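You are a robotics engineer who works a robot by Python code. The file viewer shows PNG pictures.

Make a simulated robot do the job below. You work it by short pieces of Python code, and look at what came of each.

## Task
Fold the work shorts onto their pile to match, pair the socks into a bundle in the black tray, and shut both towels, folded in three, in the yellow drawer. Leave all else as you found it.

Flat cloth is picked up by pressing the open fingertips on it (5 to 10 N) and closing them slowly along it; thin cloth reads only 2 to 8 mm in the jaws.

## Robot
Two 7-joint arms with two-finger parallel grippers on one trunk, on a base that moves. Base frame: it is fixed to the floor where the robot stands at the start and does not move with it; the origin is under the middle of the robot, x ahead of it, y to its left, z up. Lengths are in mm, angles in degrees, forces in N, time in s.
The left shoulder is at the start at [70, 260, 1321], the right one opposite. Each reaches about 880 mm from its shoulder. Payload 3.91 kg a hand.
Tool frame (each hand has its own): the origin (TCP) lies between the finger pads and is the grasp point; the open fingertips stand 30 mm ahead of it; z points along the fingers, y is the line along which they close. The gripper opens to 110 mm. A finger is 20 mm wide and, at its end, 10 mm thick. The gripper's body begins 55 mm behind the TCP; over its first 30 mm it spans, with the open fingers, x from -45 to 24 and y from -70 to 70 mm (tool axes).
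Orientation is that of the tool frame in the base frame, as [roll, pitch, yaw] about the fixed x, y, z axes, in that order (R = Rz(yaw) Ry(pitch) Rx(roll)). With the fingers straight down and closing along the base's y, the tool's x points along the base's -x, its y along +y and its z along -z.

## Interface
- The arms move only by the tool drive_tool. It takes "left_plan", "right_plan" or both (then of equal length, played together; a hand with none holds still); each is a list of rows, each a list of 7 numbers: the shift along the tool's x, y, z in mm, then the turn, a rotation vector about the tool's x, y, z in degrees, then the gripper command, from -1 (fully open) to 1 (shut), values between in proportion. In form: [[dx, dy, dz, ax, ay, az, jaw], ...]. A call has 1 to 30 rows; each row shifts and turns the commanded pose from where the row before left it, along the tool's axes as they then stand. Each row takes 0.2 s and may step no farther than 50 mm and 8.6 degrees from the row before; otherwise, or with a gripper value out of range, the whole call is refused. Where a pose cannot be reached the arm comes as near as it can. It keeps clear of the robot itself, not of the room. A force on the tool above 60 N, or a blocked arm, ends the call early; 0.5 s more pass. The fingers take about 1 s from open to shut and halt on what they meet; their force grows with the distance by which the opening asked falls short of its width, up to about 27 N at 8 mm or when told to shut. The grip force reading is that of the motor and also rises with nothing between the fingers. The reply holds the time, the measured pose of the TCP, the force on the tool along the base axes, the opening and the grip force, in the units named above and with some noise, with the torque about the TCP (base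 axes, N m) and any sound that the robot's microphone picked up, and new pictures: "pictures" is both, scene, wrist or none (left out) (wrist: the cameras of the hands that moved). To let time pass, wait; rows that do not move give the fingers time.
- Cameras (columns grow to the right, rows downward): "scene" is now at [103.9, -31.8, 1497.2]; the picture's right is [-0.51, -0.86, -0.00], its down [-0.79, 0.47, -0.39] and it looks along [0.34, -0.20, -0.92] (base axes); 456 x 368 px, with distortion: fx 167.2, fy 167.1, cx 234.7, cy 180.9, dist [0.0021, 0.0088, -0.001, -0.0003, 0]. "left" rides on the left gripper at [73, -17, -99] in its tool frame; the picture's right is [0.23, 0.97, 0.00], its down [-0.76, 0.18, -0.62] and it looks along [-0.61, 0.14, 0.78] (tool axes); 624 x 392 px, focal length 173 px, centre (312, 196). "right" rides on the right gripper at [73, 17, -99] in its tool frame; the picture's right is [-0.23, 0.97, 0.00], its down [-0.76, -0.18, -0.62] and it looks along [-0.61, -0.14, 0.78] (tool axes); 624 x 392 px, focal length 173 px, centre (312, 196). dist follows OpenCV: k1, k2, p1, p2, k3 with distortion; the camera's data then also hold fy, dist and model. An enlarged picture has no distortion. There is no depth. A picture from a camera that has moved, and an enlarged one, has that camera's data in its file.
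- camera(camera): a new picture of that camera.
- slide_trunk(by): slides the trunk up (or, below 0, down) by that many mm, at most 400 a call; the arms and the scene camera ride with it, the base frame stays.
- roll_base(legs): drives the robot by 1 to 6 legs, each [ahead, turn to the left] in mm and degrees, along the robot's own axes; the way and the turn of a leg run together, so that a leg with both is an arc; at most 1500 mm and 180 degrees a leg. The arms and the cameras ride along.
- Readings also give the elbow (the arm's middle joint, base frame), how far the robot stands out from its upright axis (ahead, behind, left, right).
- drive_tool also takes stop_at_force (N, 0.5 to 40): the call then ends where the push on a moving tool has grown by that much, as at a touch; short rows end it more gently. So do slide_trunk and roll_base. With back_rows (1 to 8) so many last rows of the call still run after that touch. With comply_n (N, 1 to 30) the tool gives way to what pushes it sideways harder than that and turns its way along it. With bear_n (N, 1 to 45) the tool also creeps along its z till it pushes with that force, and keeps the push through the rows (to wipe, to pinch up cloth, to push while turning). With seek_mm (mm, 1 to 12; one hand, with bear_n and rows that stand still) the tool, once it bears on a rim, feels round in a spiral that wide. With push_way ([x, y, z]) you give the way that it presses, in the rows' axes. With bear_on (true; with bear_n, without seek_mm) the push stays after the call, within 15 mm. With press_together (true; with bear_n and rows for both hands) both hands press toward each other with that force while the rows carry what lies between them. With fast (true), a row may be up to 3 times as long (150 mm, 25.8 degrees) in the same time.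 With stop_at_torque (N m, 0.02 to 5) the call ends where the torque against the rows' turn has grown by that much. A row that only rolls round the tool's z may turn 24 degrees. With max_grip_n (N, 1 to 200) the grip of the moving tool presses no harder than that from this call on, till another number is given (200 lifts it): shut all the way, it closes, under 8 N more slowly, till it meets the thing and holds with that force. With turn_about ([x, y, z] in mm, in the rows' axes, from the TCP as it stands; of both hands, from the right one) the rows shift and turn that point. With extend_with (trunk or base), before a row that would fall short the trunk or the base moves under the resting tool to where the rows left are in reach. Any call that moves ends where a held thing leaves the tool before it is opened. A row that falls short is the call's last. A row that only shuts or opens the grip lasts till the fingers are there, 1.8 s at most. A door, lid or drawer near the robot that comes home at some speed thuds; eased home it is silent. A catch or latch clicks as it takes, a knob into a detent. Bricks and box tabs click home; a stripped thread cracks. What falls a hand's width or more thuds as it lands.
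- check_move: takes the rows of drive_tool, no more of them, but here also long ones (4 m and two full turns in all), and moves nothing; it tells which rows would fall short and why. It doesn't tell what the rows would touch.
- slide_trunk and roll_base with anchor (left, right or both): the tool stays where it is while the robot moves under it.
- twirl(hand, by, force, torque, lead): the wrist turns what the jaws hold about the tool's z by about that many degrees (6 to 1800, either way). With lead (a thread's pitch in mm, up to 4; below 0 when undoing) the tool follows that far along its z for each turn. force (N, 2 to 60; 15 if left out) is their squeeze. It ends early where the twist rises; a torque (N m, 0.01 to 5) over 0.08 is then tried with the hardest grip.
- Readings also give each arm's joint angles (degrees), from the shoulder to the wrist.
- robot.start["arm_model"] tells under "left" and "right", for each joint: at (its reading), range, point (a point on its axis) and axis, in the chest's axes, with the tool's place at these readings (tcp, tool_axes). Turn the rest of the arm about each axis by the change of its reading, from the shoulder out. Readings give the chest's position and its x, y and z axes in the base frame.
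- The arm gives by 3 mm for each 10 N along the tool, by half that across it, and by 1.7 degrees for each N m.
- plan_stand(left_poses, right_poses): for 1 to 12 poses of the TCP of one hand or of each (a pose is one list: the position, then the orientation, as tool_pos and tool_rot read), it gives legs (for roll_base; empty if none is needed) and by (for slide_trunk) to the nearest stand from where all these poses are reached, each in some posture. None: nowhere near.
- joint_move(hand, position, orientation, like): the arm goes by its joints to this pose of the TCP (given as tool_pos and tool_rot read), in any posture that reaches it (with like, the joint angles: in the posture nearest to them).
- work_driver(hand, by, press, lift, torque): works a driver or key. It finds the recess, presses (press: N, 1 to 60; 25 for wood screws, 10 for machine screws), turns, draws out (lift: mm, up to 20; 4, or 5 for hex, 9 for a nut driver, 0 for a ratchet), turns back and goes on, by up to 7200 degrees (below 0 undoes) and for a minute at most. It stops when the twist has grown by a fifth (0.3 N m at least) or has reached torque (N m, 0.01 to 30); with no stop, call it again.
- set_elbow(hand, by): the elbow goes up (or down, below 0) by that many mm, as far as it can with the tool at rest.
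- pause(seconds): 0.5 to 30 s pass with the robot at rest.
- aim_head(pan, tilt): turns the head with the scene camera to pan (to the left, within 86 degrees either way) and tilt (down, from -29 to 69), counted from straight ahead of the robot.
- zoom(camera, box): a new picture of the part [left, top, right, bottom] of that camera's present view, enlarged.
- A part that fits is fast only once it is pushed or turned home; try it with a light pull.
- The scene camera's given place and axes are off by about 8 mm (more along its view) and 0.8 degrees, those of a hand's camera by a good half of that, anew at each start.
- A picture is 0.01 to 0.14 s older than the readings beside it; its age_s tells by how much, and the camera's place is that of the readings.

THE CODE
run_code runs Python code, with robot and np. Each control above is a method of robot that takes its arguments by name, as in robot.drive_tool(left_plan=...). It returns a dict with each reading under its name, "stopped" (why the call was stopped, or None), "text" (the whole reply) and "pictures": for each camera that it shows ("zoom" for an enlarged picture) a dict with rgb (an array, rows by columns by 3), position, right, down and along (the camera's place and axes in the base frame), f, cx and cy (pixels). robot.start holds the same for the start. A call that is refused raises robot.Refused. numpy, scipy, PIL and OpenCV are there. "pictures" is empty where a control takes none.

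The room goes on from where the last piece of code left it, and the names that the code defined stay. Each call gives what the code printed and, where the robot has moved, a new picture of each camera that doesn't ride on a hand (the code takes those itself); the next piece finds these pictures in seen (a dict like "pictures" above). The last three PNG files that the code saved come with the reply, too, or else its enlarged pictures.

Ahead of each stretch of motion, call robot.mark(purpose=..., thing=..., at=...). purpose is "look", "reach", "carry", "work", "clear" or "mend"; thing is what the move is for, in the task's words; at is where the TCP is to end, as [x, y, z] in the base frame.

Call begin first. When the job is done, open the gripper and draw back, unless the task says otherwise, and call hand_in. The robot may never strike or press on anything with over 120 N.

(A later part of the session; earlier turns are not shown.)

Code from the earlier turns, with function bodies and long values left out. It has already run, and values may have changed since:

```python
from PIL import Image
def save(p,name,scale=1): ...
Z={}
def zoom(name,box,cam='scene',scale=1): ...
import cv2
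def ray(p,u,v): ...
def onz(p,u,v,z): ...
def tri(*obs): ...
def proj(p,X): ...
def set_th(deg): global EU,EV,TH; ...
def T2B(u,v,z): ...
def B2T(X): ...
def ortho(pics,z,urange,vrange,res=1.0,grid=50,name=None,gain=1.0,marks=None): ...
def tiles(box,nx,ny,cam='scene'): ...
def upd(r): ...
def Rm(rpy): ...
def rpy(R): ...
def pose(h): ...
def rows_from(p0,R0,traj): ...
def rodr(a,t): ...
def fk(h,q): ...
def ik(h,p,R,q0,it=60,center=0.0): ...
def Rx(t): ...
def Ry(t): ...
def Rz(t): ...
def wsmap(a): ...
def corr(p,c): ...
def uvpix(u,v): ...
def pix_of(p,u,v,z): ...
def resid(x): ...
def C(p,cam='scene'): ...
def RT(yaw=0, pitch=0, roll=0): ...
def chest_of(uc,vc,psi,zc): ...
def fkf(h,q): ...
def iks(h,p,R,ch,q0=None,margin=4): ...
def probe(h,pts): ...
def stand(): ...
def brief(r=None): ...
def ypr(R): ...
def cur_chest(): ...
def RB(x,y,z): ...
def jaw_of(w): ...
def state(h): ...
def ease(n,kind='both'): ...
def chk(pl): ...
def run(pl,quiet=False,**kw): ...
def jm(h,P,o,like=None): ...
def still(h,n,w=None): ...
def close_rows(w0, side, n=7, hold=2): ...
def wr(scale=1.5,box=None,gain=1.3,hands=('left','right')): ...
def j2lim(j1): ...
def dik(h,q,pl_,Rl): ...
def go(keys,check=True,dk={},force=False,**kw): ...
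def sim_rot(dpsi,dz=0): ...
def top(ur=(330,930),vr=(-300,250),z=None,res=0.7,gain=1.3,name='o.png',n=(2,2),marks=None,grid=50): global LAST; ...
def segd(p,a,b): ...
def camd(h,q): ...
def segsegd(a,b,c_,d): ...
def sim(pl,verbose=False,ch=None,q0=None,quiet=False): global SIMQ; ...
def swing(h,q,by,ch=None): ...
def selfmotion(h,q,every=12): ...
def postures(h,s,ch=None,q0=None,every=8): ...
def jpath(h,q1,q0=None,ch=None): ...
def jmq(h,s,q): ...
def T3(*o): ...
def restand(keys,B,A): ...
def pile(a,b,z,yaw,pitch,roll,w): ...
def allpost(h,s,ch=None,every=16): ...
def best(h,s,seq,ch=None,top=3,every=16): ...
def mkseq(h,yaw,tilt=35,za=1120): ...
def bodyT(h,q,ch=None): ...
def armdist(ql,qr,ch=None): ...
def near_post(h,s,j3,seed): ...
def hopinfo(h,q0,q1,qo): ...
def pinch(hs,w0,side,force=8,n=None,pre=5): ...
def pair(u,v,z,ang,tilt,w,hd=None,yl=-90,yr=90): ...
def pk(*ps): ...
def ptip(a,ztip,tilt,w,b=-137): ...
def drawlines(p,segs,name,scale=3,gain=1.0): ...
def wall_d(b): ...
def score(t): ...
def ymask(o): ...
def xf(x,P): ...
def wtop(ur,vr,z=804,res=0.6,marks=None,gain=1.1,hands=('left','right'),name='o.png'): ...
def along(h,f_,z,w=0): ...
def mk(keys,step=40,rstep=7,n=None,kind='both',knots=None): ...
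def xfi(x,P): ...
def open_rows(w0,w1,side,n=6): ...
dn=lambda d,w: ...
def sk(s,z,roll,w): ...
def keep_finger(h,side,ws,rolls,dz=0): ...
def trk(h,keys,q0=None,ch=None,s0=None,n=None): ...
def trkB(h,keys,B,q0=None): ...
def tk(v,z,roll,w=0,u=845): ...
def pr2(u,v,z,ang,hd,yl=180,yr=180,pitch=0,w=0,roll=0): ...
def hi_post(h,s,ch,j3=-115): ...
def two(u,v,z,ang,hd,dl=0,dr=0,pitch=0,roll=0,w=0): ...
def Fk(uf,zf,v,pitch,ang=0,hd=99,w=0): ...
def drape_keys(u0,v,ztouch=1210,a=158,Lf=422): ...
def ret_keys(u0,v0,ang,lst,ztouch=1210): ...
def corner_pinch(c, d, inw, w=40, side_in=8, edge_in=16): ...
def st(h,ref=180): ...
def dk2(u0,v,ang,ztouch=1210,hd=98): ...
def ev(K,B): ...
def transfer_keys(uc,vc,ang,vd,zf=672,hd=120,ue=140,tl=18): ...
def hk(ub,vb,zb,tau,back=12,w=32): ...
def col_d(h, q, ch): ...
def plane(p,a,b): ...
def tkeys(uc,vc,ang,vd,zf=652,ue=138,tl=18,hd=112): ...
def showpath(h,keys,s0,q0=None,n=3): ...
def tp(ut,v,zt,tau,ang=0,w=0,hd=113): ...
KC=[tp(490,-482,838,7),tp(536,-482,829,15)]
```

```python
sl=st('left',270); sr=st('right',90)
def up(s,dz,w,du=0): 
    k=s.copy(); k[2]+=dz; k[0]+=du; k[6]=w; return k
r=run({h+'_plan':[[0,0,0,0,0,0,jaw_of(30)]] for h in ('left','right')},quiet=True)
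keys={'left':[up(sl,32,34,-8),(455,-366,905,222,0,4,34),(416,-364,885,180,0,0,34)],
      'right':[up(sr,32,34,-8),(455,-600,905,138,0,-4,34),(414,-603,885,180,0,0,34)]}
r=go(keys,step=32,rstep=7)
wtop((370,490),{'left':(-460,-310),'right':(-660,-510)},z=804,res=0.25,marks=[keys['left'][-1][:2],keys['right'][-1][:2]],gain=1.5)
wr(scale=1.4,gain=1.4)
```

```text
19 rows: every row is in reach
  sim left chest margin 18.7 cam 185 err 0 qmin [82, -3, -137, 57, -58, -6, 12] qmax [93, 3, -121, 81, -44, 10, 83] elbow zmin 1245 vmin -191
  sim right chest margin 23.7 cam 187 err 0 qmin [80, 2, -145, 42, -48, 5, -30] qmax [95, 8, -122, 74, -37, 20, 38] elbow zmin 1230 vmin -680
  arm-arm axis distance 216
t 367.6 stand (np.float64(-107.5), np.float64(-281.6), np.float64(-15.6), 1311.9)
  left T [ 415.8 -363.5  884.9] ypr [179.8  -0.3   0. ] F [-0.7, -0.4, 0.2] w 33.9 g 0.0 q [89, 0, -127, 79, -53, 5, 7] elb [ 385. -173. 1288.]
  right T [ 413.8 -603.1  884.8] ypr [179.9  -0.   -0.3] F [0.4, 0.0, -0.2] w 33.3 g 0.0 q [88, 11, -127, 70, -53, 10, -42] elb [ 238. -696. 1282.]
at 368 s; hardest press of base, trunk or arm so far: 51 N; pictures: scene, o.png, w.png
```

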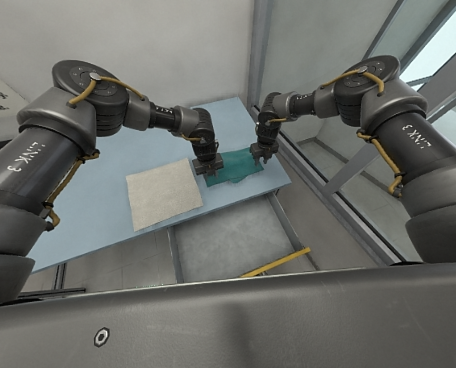

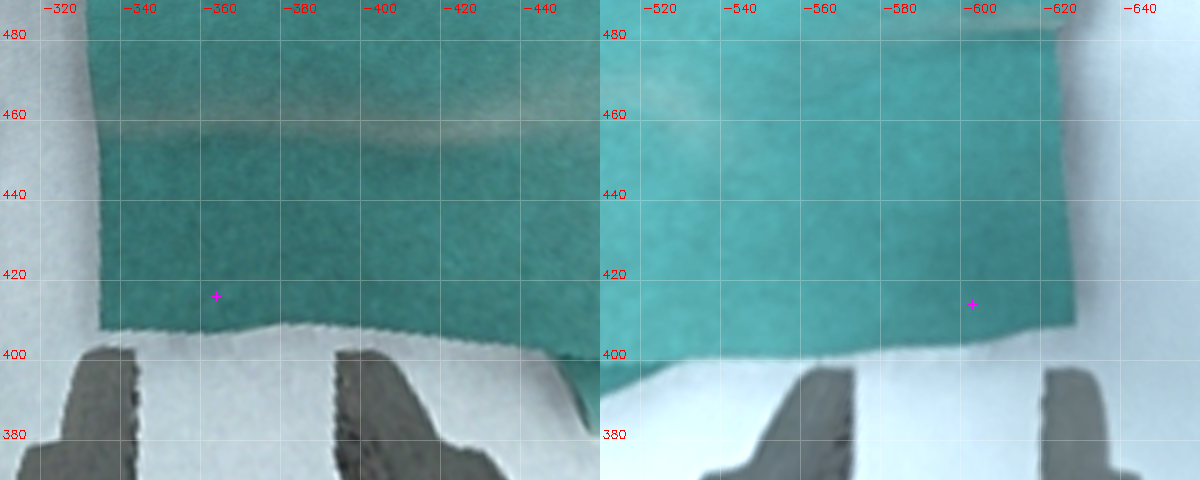

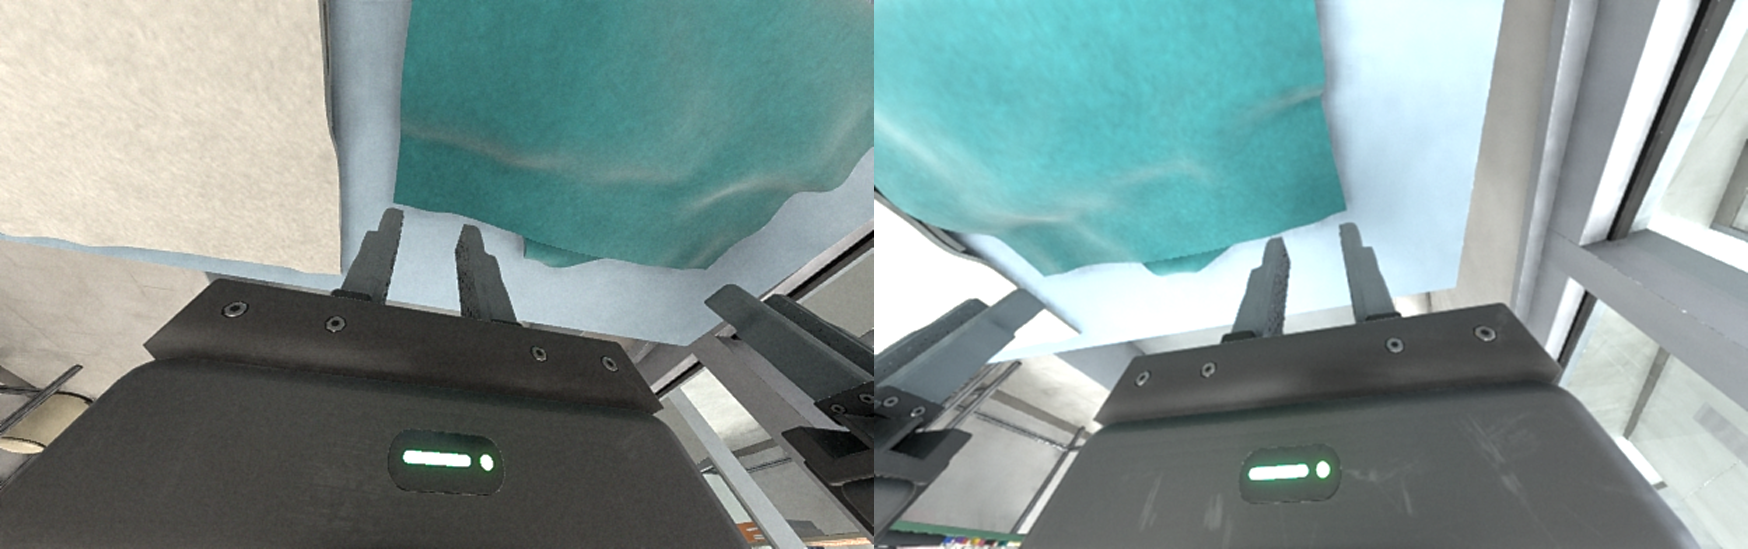

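```python
G={'left':[(422,-366,839,180,0,0,39)],'right':[(419,-598,839,185,0,0,39)]}
r=go(G,step=20)
if r and not r.get('stopped'):
    pl={h+'_plan':still(h,4,39)+close_rows(39,sd,6,hold=1) for h,sd in (('left',1),('right',-1))}
    r=run(pl,bear_n=8)
wr(scale=1.4,gain=1.4)
```

```text
3 rows: every row is in reach
  sim left chest margin 19.9 cam 188 err 0 qmin [84, -2, -130, 71, -52, 5, 3] qmax [87, -1, -128, 77, -50, 6, 5] elbow zmin 1251 vmin -185
  sim right chest margin 29.1 cam 189 err 0 qmin [83, 7, -131, 62, -52, 11, -49] qmax [87, 10, -128, 68, -49, 12, -44] elbow zmin 1246 vmin -689
  arm-arm axis distance 221
t 369.1 stand (np.float64(-107.5), np.float64(-281.6), np.float64(-15.7), 1312.2)
  left T [ 422.  -365.9  839.5] ypr [179.9   0.2  -0.2] F [-0.7, -0.3, 0.2] w 39.0 g 0.0 q [84, -2, -130, 70, -51, 6, 2] elb [ 376. -185. 1250.]
  right T [ 419.  -597.8  838.5] ypr [-1.752e+02  1.000e-01  1.000e-01] F [0.1, -0.4, 0.6] w 40.2 g 0.1 q [82, 8, -128, 61, -52, 10, -50] elb [ 240. -675. 1241.]
t 371.5 stand (np.float64(-107.5), np.float64(-281.6), np.float64(-15.7), 1312.3)
  left T [ 421.6 -382.7  833.3] ypr [179.9   0.3   0. ] F [-1.8, 1.6, 8.4] w 7.2 g 3.5 q [82, -5, -130, 65, -51, 8, 1] elb [ 367. -201. 1240.]
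  right T [ 417.6 -581.1  834.9] ypr [-175.2   -0.5    0.2] F [0.7, -2.1, 8.2] w 4.2 g 27.0 q [81, 6, -127, 61, -52, 9, -49] elb [ 242. -666. 1236.]
at 372 s; hardest press of base, trunk or arm so far: 51 N; pictures: scene, w.png
```

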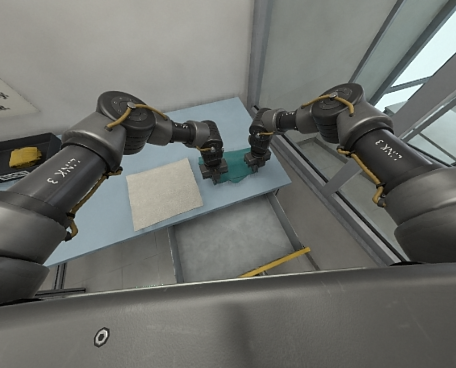

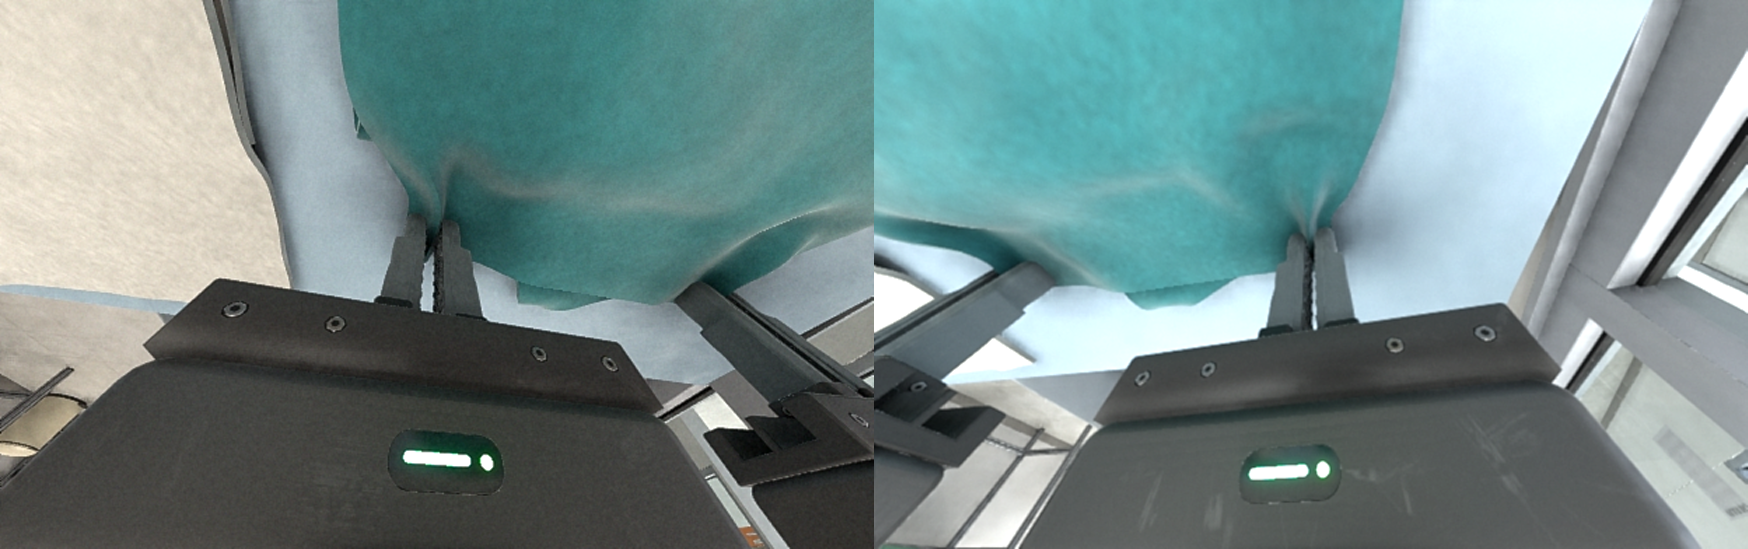

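```python
l=st('left'); r_=st('right'); l[2]=r_[2]=890; l[6]=r_[6]=0
e=Fk(385,1232,-480,9,hd=98); m=Fk(425,1050,-481,4,hd=98.5)
keys={'left':[l,m['left'],e['left']],'right':[r_,m['right'],e['right']]}
r=go(keys,step=30)
p=zoom('z1',[165,90,295,215],scale=2)
wr(scale=1.4,gain=1.3)
```

```text
15 rows: every row is in reach
  sim left chest margin 17.5 cam 189 err 0 qmin [83, -4, -129, 67, -75, 8, 2] qmax [130, 3, -106, 95, -52, 30, 17] elbow zmin 1250 vmin -199
  sim right chest margin 28.9 cam 188 err 0 qmin [82, 7, -126, 63, -78, 9, -49] qmax [126, 20, -107, 95, -53, 25, -31] elbow zmin 1245 vmin -730
  arm-arm axis distance 188
t 375.3 stand (np.float64(-107.5), np.float64(-281.6), np.float64(-15.6), 1311.5)
  left T [ 379.8 -382.8 1258.6] ypr [-1.8e+02 -9.3e+00 -1.0e-01] F [-0.5, -0.2, -0.1] w 4.2 g 26.9 q [133, 2, -112, 97, -68, 32, 20] elb [ 295. -142. 1564.]
  right T [ 383.9 -577.  1257.8] ypr [-1.799e+02 -8.200e+00  1.000e-01] F [0.5, 0.3, -0.2] w 4.2 g 27.3 q [130, 18, -115, 96, -71, 29, -29] elb [ 145. -717. 1537.]
at 377 s; hardest press of base, trunk or arm so far: 51 N; pictures: scene, z1.png, w.png
```

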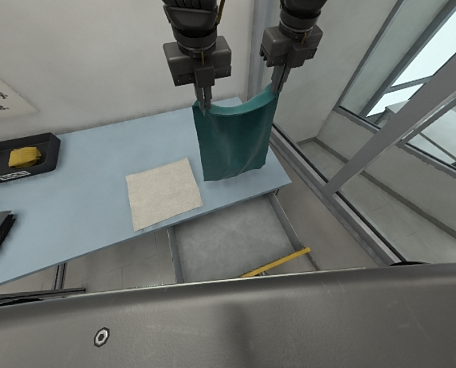

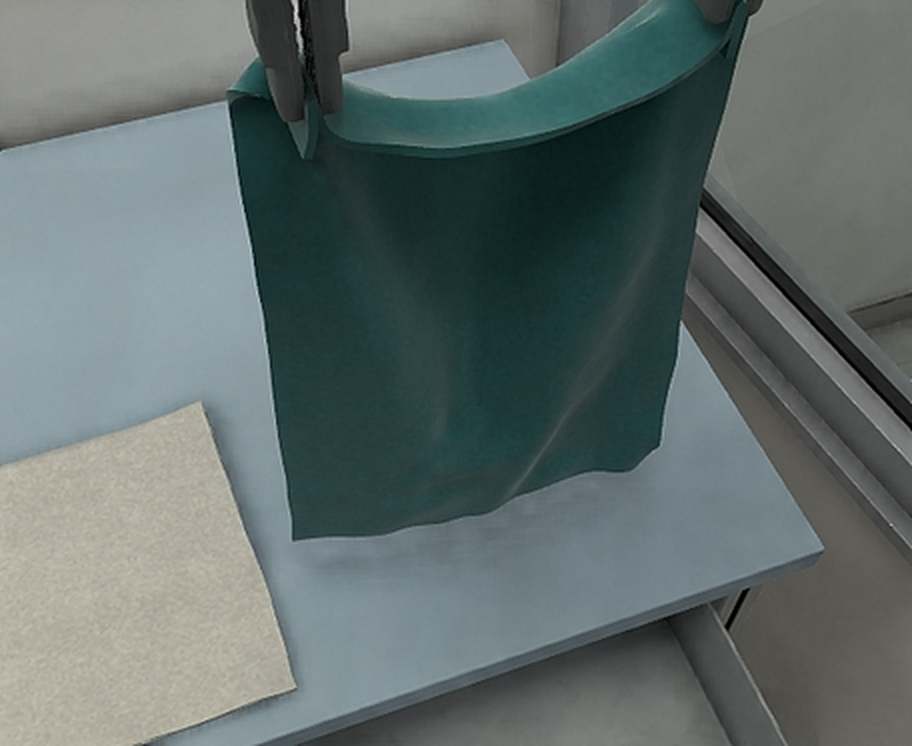

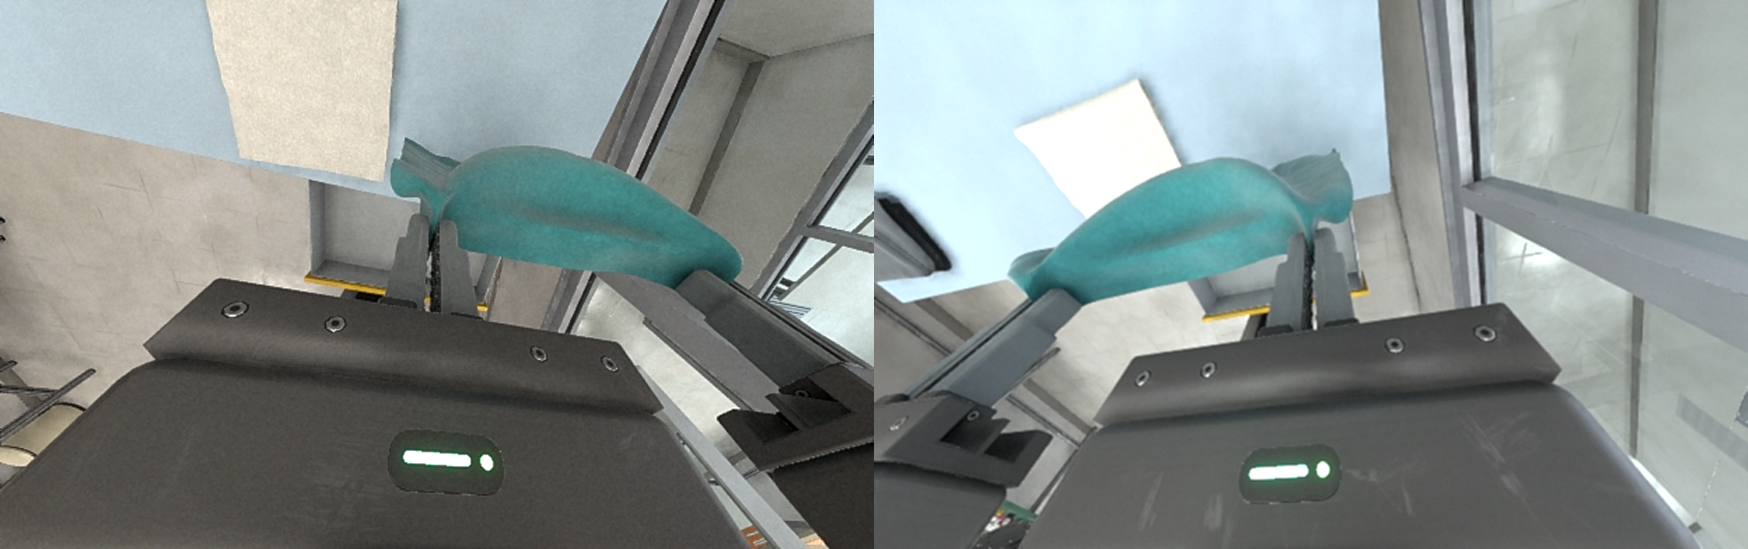

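```python
robot.mark(purpose='work',thing='teal towel',at=T2B(357,-583,836).tolist())
zt=1203; u0=434; v0=-480
K=[Fk(u0+us-25,zt-d,v0,pt,hd=100) for us,d,pt in [(-12,-10,9),(28,14,8),(74,60,10),(112,100,12),(150,138,12)]]
r=go(pk(*K),step=24,rstep=3)
top((300,800),(-740,-220),z=804,res=0.7,gain=1.3);None
```

```text
11 rows: every row is in reach
  sim left chest margin 18.3 cam 193 err 0 qmin [111, -4, -132, 66, -67, 23, -2] qmax [133, 2, -113, 97, -56, 31, 19] elbow zmin 1426 vmin -191
  sim right chest margin 20.4 cam 193 err 0 qmin [105, -2, -131, 48, -70, 24, -47] qmax [129, 19, -115, 96, -56, 30, -29] elbow zmin 1390 vmin -720
  arm-arm axis distance 170
t 379.9 stand (np.float64(-107.5), np.float64(-281.6), np.float64(-15.7), 1311.0)
  left T [ 552.5 -379.7 1093.3] ypr [179.9 -12.    0. ] F [-0.7, 0.0, 0.8] w 4.2 g 27.4 q [109, -3, -127, 64, -61, 21, -5] elb [ 365. -186. 1417.]
  right T [ 553.7 -579.5 1095.3] ypr [ 1.799e+02 -1.220e+01  1.000e-01] F [0.3, 0.2, -0.2] w 4.2 g 27.0 q [105, -2, -130, 48, -57, 30, -48] elb [ 254. -616. 1390.]
at 381 s; hardest press of base, trunk or arm so far: 51 N; pictures: scene, o.png
```

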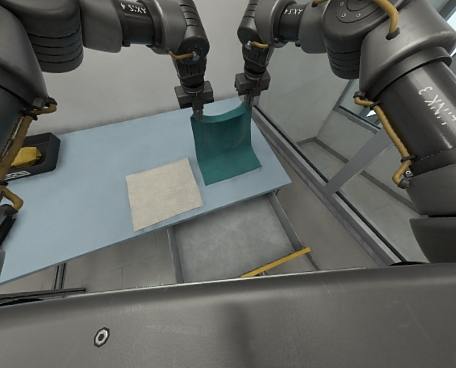

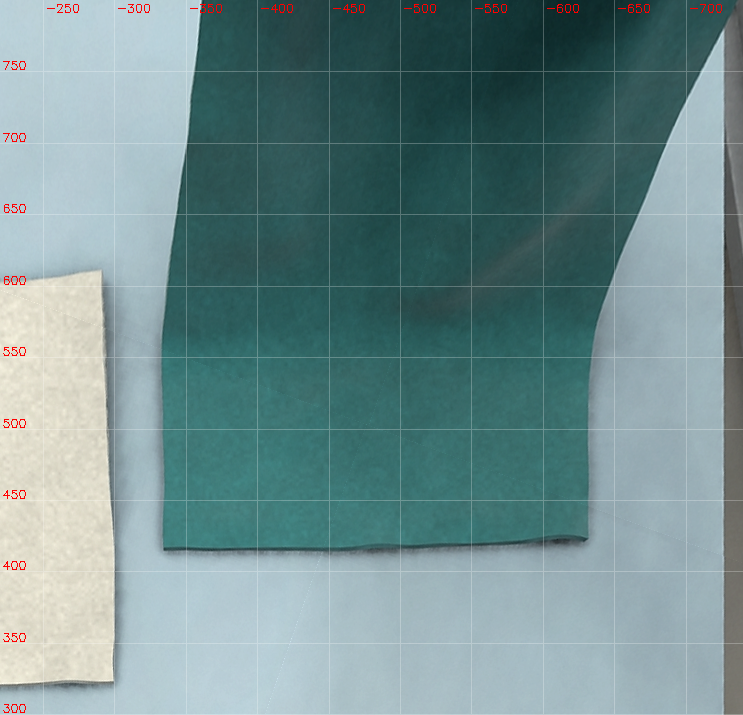

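```python
K2=[Fk(533,1046,-480,10,ang=0.5,hd=100),Fk(490,1000,-480,6,ang=1,hd=100),Fk(441,955,-480,3,ang=1,hd=100),Fk(398,918,-480.5,2,ang=1,hd=100)]
r=go(pk(*K2),step=26,rstep=3)
top((300,800),(-740,-220),z=810,res=0.7,gain=1.3);None
```

```text
10 rows: every row is in reach
  sim left chest margin 19.7 cam 187 err 0 qmin [96, -2, -127, 66, -62, 5, -4] qmax [109, 0, -122, 88, -59, 21, 15] elbow zmin 1333 vmin -184
  sim right chest margin 21.5 cam 188 err 0 qmin [96, 0, -129, 50, -58, 7, -47] qmax [105, 13, -125, 85, -56, 28, -34] elbow zmin 1334 vmin -710
  arm-arm axis distance 171
t 383.4 stand (np.float64(-107.5), np.float64(-281.6), np.float64(-15.6), 1312.6)
  left T [ 394.2 -381.7  949. ] ypr [-1.787e+02 -2.000e+00  1.000e-01] F [-0.1, -0.3, 0.1] w 4.2 g 26.6 q [96, 0, -122, 88, -58, 5, 16] elb [ 383. -178. 1335.]
  right T [ 399.  -580.3  947.6] ypr [-178.7   -2.3    0. ] F [0.3, -0.1, -0.1] w 4.2 g 27.1 q [96, 14, -124, 85, -56, 7, -35] elb [ 231. -711. 1333.]
at 384 s; hardest press of base, trunk or arm so far: 51 N; pictures: scene, o.png
```

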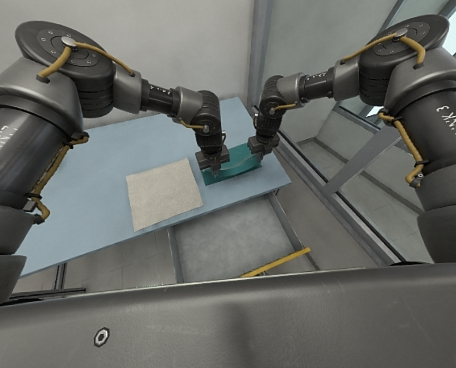

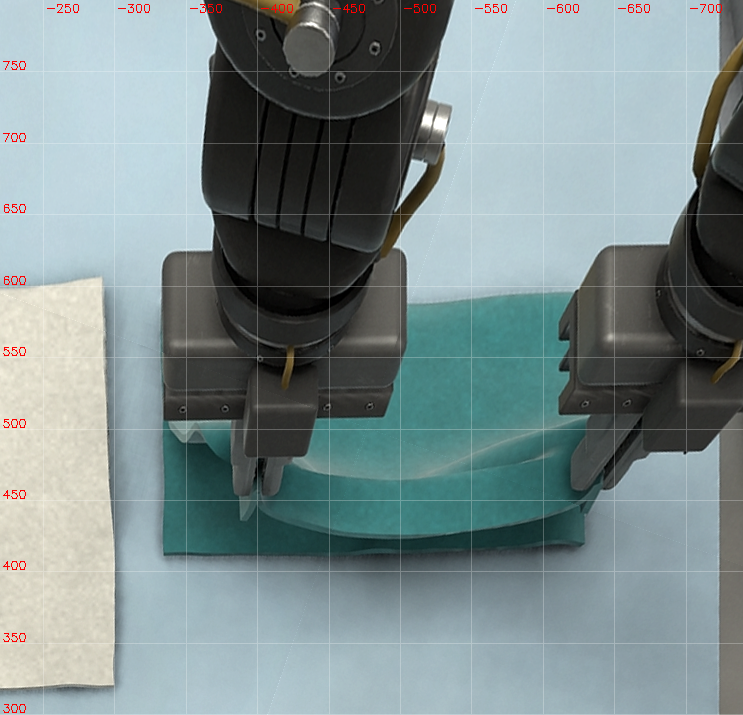

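```python
K3=[Fk(390,938,-481,2,ang=1.5,hd=100),Fk(372,895,-481,1,ang=1.5,hd=100),Fk(343,848,-482,0,ang=1.5,hd=100),Fk(329,818,-482,0,ang=1.5,hd=99.5),Fk(326,806,-482,0,ang=1.5,hd=99.5)]
r=go(pk(K3[0]),step=14,rstep=3)
pz=C(robot.zoom(camera='scene',box=[200,130,270,186])['pictures']['zoom']); ortho([pz],810,(380,660),(-680,-300),res=0.6,gain=1.3,name='o2.png')
r=go(pk(*K3[1:]),step=26,rstep=3)
wtop((260,500),(-680,-290),z=804,res=0.6)
```

```text
2 rows: every row is in reach
  sim left chest margin 21.8 cam 187 err 0 qmin [97, 0, -121, 90, -60, 5, 17] qmax [98, 0, -121, 91, -59, 5, 18] elbow zmin 1342 vmin -177
  sim right chest margin 36.2 cam 188 err 0 qmin [97, 14, -124, 86, -58, 7, -34] qmax [98, 15, -124, 88, -57, 7, -33] elbow zmin 1341 vmin -718
  arm-arm axis distance 196
t 384.8 stand (np.float64(-107.5), np.float64(-281.6), np.float64(-15.7), 1312.6)
  left T [ 386.7 -381.2  967.6] ypr [-1.787e+02 -2.000e+00  1.000e-01] F [-0.3, -0.2, 0.2] w 4.2 g 26.8 q [98, 0, -120, 91, -60, 5, 18] elb [ 383. -174. 1348.]
  right T [ 391.3 -581.2  967.6] ypr [-178.7   -1.7   -0.2] F [0.4, 0.2, -0.4] w 4.2 g 26.8 q [98, 15, -123, 88, -58, 8, -33] elb [ 227. -719. 1348.]
7 rows: every row is in reach
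  sim left chest margin 17.4 cam 182 err 0 qmin [82, -5, -127, 86, -59, -6, 18] qmax [97, 0, -121, 91, -54, 4, 19] elbow zmin 1243 vmin -201
  sim right chest margin 36.8 cam 182 err 0 qmin [84, 15, -128, 88, -57, -4, -34] qmax [97, 16, -124, 89, -50, 7, -33] elbow zmin 1255 vmin -725
  arm-arm axis distance 198
t 387.4 stand (np.float64(-107.5), np.float64(-281.6), np.float64(-15.6), 1312.2)
  left T [ 322.4 -382.4  836.8] ypr [-1.785e+02  1.000e-01  1.000e-01] F [-0.5, 0.2, 0.5] w 4.2 g 26.9 q [82, -4, -126, 86, -54, -6, 18] elb [ 368. -199. 1241.]
  right T [ 328.7 -581.5  836.4] ypr [-178.5   -0.3   -0.2] F [0.0, -0.1, 0.2] w 4.2 g 27.3 q [83, 17, -125, 88, -52, -6, -36] elb [ 217. -730. 1247.]
at 387 s; hardest press of base, trunk or arm so far: 51 N; pictures: scene, o2.png, o.png
```

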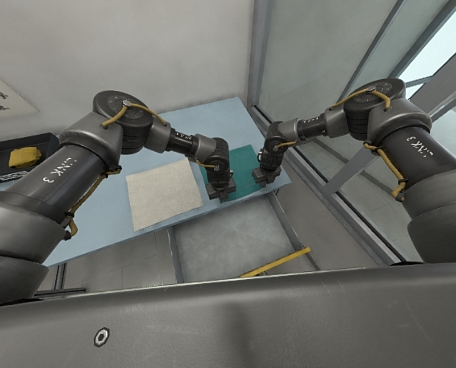

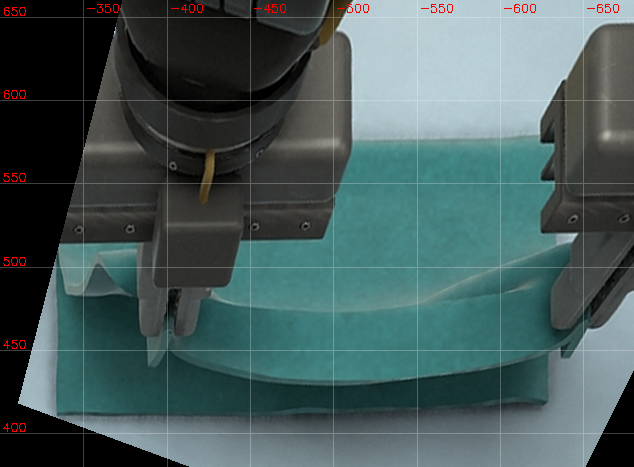

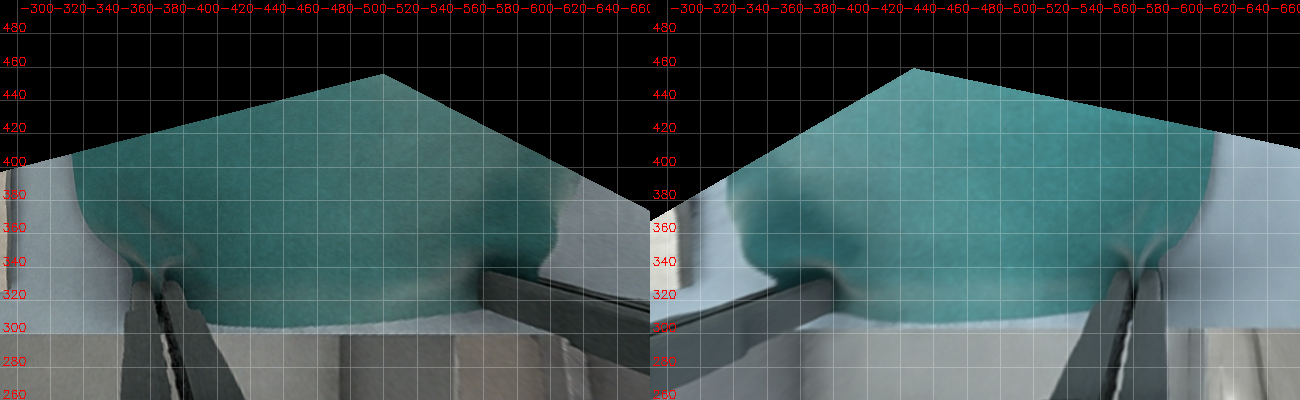

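```python
pl={'left_plan':still('left',2,0)+open_rows(4,42,+1,6),'right_plan':still('right',2,0)+open_rows(4,42,-1,6)}
r=run(pl,bear_n=3)
robot.mark(purpose='reach',thing='teal towel',at=T2B(450,-592,836).tolist())
hov=pair(446,-480,880,1.4,0,37)
keys={'left':[up(st('left'),35,40),(385,-367,895,226,0,0,38),(hov['left'][0],hov['left'][1],880,271.4,0,0,37)],
      'right':[up(st('right'),35,40),(390,-596,895,136,0,0,38),hov['right']]}
r=go(keys,step=32,rstep=7.3)
wtop((340,520),{'left':(-440,-290),'right':(-680,-530)},z=805,res=0.25,marks=[hov['left'][:2],hov['right'][:2]],gain=1.4)
top((280,640),(-680,-280),z=806,res=0.6,gain=1.3,name='o2.png');None
```

```text
t 389.4 stand (np.float64(-107.5), np.float64(-281.6), np.float64(-15.6), 1312.2)
  left T [ 321.4 -363.3  835.5] ypr [-1.786e+02  1.000e-01  2.000e-01] F [-0.6, -0.1, 0.1] w 42.3 g 0.0 q [82, -2, -126, 90, -54, -8, 18] elb [ 375. -182. 1241.]
  right T [ 329.3 -600.2  834.2] ypr [-178.4   -0.3    0. ] F [0.2, 0.8, 2.5] w 42.0 g 0.2 q [83, 19, -126, 87, -52, -5, -38] elb [ 211. -740. 1247.]
18 rows: every row is in reach
  sim left chest margin 20.7 cam 181 err 0 qmin [81, -1, -125, 66, -67, -8, 19] qmax [87, 3, -111, 95, -55, 0, 83] elbow zmin 1239 vmin -181
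  sim right chest margin 28.6 cam 182 err 0 qmin [80, 7, -125, 50, -67, -5, -37] qmax [87, 20, -110, 92, -52, 5, 30] elbow zmin 1234 vmin -749
  arm-arm axis distance 219
t 393.7 stand (np.float64(-107.5), np.float64(-281.6), np.float64(-15.6), 1312.1)
  left T [ 443.9 -367.8  878.7] ypr [-88.4  -0.3  -0.2] F [-0.8, 0.0, 0.3] w 36.3 g 0.1 q [80, 2, -110, 66, -68, -1, 82] elb [ 381. -162. 1235.]
  right T [ 449.2 -592.6  879.1] ypr [91.3 -0.  -0.1] F [0.1, -0.1, 0.2] w 36.0 g 0.1 q [79, 7, -109, 50, -68, 4, 29] elb [ 242. -664. 1232.]
at 394 s; hardest press of base, trunk or arm so far: 51 N; pictures: scene, o.png, o2.png
```

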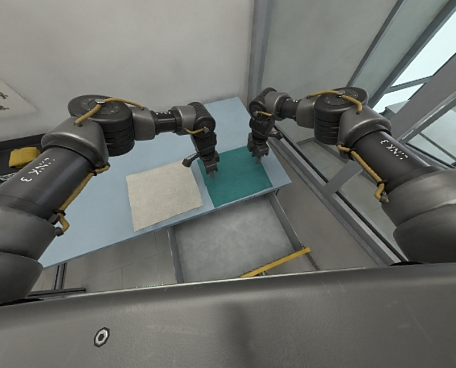

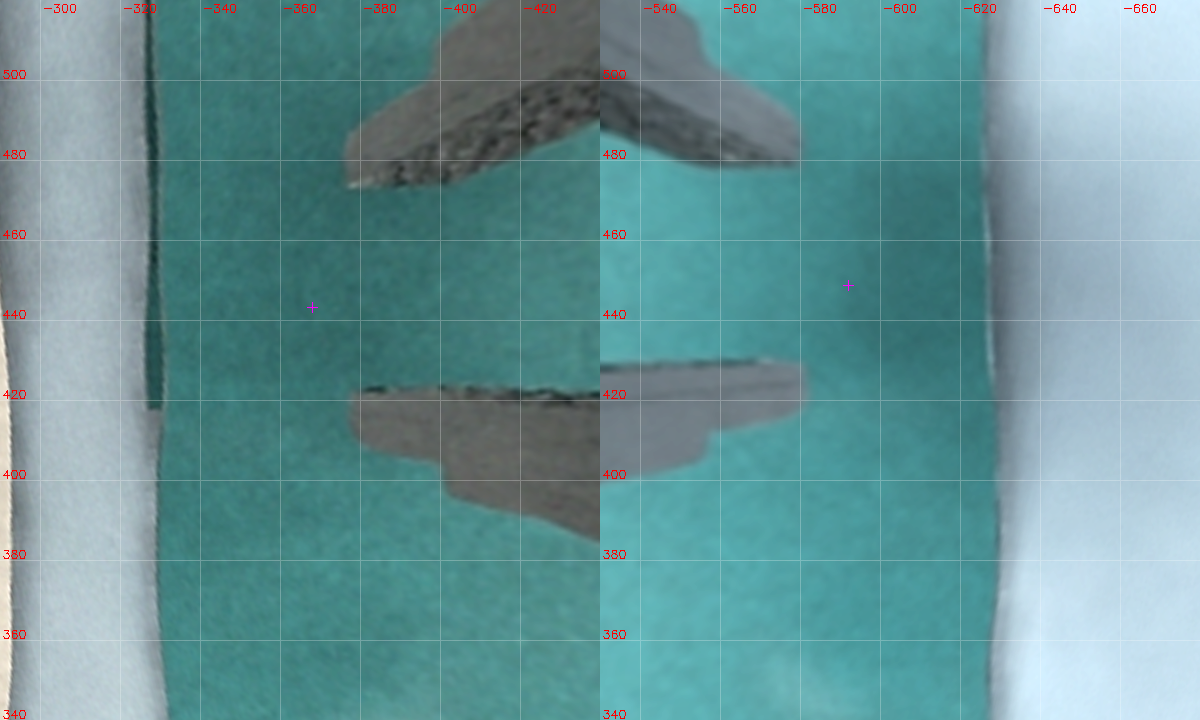

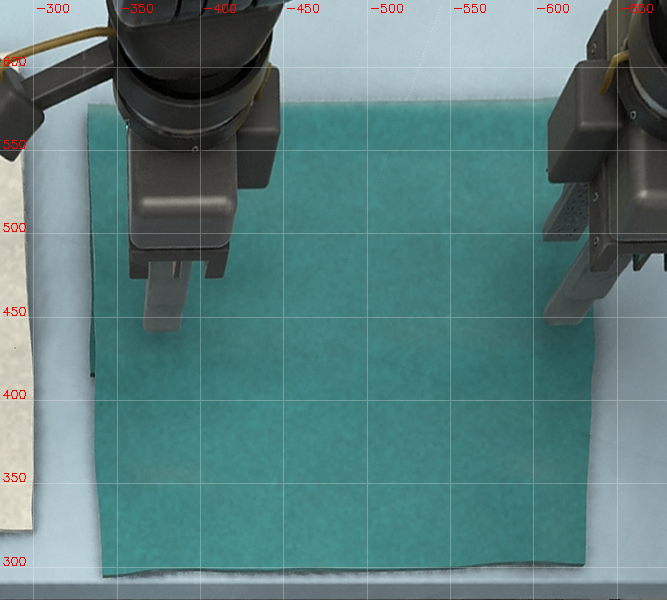

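```python
G=pair(448,-480,841,1.7,0,37)
r=go(pk(G),step=20)
if r and not r.get('stopped'):
    pl={h+'_plan':still(h,5,37)+close_rows(37,0,7,hold=1) for h in ('left','right')}
    r=run(pl,bear_n=8)
a=zoom('zl',[230,80,400,200],cam='left',scale=1.1); b=zoom('zr',[230,80,400,200],cam='right',scale=1.1)
def bright(*ns,sc=1.3,g=1.3):
    ims=[]
    for n_ in ns:
        im=np.asarray(Z[n_]['rgb']).astype(float); im=np.clip((im/255)**0.7*255*g,0,255).astype('uint8'); ims.append(cv2.resize(im,None,fx=sc,fy=sc,interpolation=cv2.INTER_CUBIC))
    Image.fromarray(np.hstack(ims)).save('w.png')
bright('zl','zr')
```

```text
2 rows: every row is in reach
  sim left chest margin 22.0 cam 185 err 0 qmin [76, 1, -112, 60, -66, -1, 79] qmax [78, 1, -111, 63, -64, -1, 80] elbow zmin 1210 vmin -171
  sim right chest margin 24.4 cam 187 err 0 qmin [75, 3, -112, 41, -66, 5, 25] qmax [77, 5, -110, 46, -64, 7, 27] elbow zmin 1205 vmin -653
  arm-arm axis distance 216
t 394.7 stand (np.float64(-107.5), np.float64(-281.6), np.float64(-15.7), 1312.1)
  left T [ 444.9 -367.8  841.8] ypr [-88.4  -0.1   0.2] F [-0.5, -0.4, 0.3] w 36.3 g 0.2 q [76, 1, -111, 60, -65, -2, 79] elb [ 372. -170. 1210.]
  right T [ 450.7 -592.2  841. ] ypr [91.8 -0.   0. ] F [0.4, -0.1, 0.3] w 36.0 g 0.1 q [75, 3, -112, 41, -64, 6, 25] elb [ 241. -641. 1205.]
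  * left_mean force [-0.2, -0.41, 6.34]
  * right_mean force [-0.07, 0.0, 6.76]
t 398.2 stand (np.float64(-107.5), np.float64(-281.6), np.float64(-15.6), 1312.1)
  left T [ 443.7 -368.3  836.6] ypr [-88.4   0.2   0.3] F [0.2, -1.4, 7.4] w 3.9 g 26.9 q [75, 0, -112, 59, -64, -2, 78] elb [ 371. -171. 1205.]
  right T [ 451.  -591.5  836.5] ypr [91.5 -0.   0.3] F [-0.4, 1.3, 8.1] w 5.1 g 16.6 q [75, 2, -112, 38, -64, 8, 24] elb [ 242. -632. 1200.]
at 398 s; hardest press of base, trunk or arm so far: 51 N; pictures: scene, zl.png, zr.png, w.png
```

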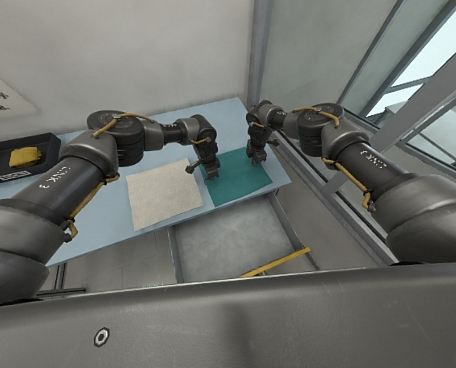

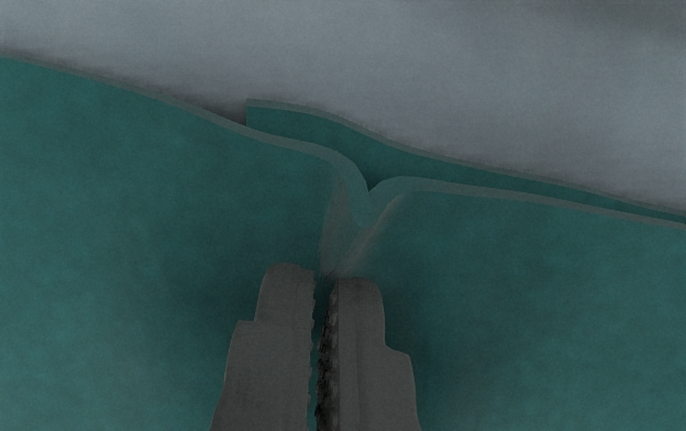

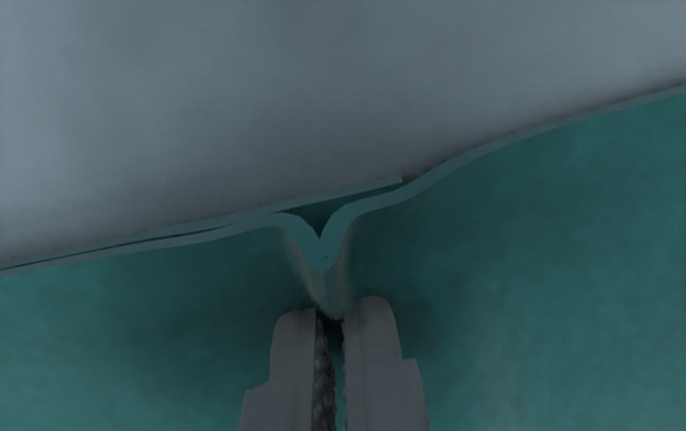

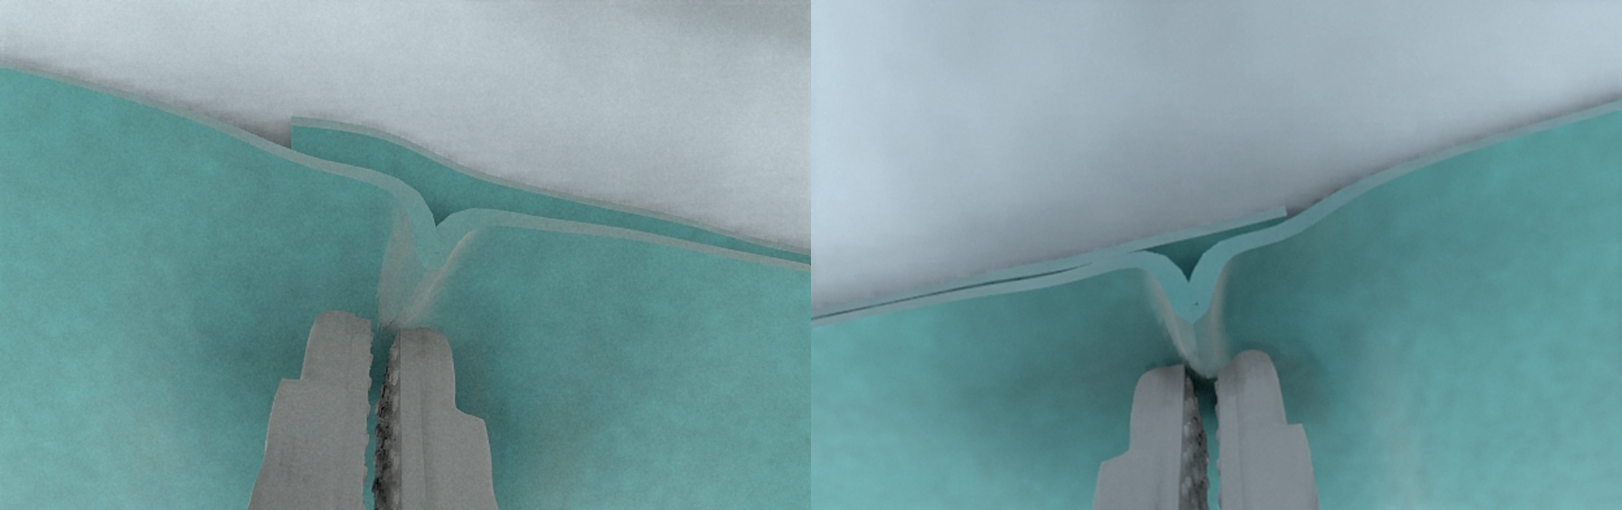

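```python
VD=-322; HD=112
def way2(vd,zf=652,Ll=285,e0=146,t0=0):
    zt=zf+Ll
    return [tp(262,vd,zt+40,t0+4,hd=HD),tp(150,vd,zt+18,t0,hd=HD),tp(e0-12,vd,zt+6,t0,hd=HD),tp(e0+22,vd,zt-16,t0+2,hd=HD),tp(e0+75,vd,zt-75,12,hd=HD),tp(e0+128,vd,zt-138,22,hd=HD),tp(e0+95,vd,zt-160,22,hd=HD),tp(e0+35,vd,zt-215,20,hd=HD),tp(e0-18,vd,zf+20,17,hd=HD)]
LIFT=[tp(446,-480,900,0,1.5,hd=HD),tp(430,-470,1040,0,1,hd=HD),tp(385,-430,1112,2,0.5,hd=HD),tp(275,VD-15,1105,4,hd=HD)]
for t0 in (0,-12):
    print('t0',t0); pl=mk(pk(*LIFT,*way2(VD,t0=t0)),step=45); chk(pl); sim(pl)
A=stand()
for B in [(-107.5,-281.6,-15.6,1400),(-200,-256,-15.6,1312),(-200,-270,-4,1312),(-107.5,-281.6,-4,1400),(-107.5,-281.6,-4,1312)]:
    K=way2(VD); print(B); [print('   ',o) for o in ev(K,B)]
```

```text
t0 0
33 rows: left hand would fall short: row 17, 18, 19, 20 (row 17: joint 3, 4 at its end (1 is at the shoulder); short by 14.0 mm and 0.0 degrees; another posture of the arm reaches the last pose; with extend_with the robot looks for a place from which the rows are in reach)
  sim left chest margin 2.1 cam 172 err 40 qmin [50, -20, -146, 61, -82, -61, 79] qmax [140, 22, -93, 142, -25, 15, 158] elbow zmin 1055 vmin -278
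  sim right chest margin 23.2 cam 160 err 0 qmin [53, 1, -133, 41, -82, -62, 25] qmax [108, 16, -92, 139, -41, 15, 122] elbow zmin 1066 vmin -715
  arm-arm axis distance 153
t0 -12
35 rows: left hand would fall short: row 18 (row 18: joint 3, 4 at its end (1 is at the shoulder); short by 16.0 mm and 1.0 degrees; another posture of the arm reaches the last pose; with extend_with the robot looks for a place from which the rows are in reach)
  sim left chest margin 10.5 cam 172 err 15 qmin [50, -9, -146, 61, -82, -61, 79] qmax [125, 21, -93, 142, -25, 15, 158] elbow zmin 1055 vmin -222
  sim right chest margin 23.9 cam 161 err 0 qmin [53, 3, -134, 41, -82, -61, 25] qmax [108, 16, -93, 129, -41, 15, 107] elbow zmin 1067 vmin -715
  arm-arm axis distance 173
(-107.5, -281.6, -15.6, 1400)
    ([82, 19, -115, 133, -77, -27, 129], (16.2, 179, 0, 2, 614, [42, 0, -144, 85, -39, -60, 106]))
    ([86, 4, -114, 112, -68, -16, 91], (17.5, 161, 0, 2, 270, [47, 1, -146, 82, -20, -52, 61]))
(-200, -256, -15.6, 1312)
    ([101, 22, -116, 123, -68, -7, 114], (22.2, 185, 0, 4, 688, [57, 4, -136, 98, -55, -55, 115]))
    ([101, 5, -116, 101, -63, 3, 79], (23.7, 169, 0, 9, 286, [62, 4, -138, 93, -34, -46, 67]))
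(-200, -270, -4, 1312)
    ([101, 11, -114, 113, -67, -2, 104], (17.1, 181, 0, 10, 701, [59, -2, -137, 94, -50, -51, 102]))
    ([101, 17, -116, 113, -65, -3, 90], (31.2, 168, 0, 10, 278, [59, 12, -136, 99, -35, -54, 75]))
(-107.5, -281.6, -4, 1400)
    ([85, 9, -115, 123, -72, -21, 117], (11.9, 176, 0, 2, 659, [44, -4, -146, 81, -36, -56, 95]))
    ([86, 15, -116, 123, -70, -22, 102], (23.1, 161, 0, 2, 279, [45, 6, -146, 87, -18, -58, 69]))
(-107.5, -281.6, -4, 1312)
    ([102, 7, -116, 132, -66, -10, 125], (0.5, 188, 8, 2, 661, [53, -11, -146, 100, -63, -58, 128]))
    ([100, 14, -114, 132, -68, -10, 110], (8.2, 174, 21, 2, 286, [55, 2, -146, 106, -45, -64, 99]))
at 398 s; hardest press of base, trunk or arm so far: 51 N; pictures: scene
```

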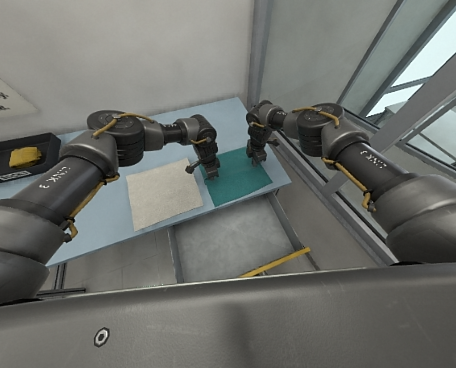

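```python
robot.mark(purpose='carry',thing='teal towel',at=T2B(130,-434,700).tolist())
LIFT=[tp(446,-480,880,0,1.5,hd=HD),tp(438,-478,1000,5,-2,hd=HD),tp(420,-470,1112,10,-9,hd=HD)]
r=go(pk(*LIFT),step=24,rstep=4)
wr(scale=1.4,gain=1.3)
p=zoom('z1',[170,100,300,215],scale=2)
```

```text
14 rows: every row is in reach
  sim left chest margin 22.3 cam 176 err 0 qmin [76, 1, -111, 60, -82, -2, 79] qmax [108, 9, -99, 94, -65, 7, 92] elbow zmin 1212 vmin -168
  sim right chest margin 24.1 cam 178 err 0 qmin [75, 3, -111, 40, -82, 0, 25] qmax [106, 21, -96, 96, -65, 7, 68] elbow zmin 1207 vmin -749
  arm-arm axis distance 216
t 401.8 stand (np.float64(-107.5), np.float64(-281.6), np.float64(-15.7), 1311.7)
  left T [ 434.6 -360.3 1137.1] ypr [-98.7  -0.    9.4] F [-0.8, -1.3, -0.1] w 3.3 g 26.8 q [115, 7, -112, 96, -70, 13, 95] elb [ 368. -125. 1462.]
  right T [ 397.1 -581.  1137.2] ypr [ 81.3   0.  -10.1] F [0.3, 1.2, -0.1] w 3.6 g 27.1 q [115, 20, -113, 99, -69, 11, 72] elb [ 187. -738. 1453.]
at 404 s; hardest press of base, trunk or arm so far: 51 N; pictures: scene, w.png, z1.png
```

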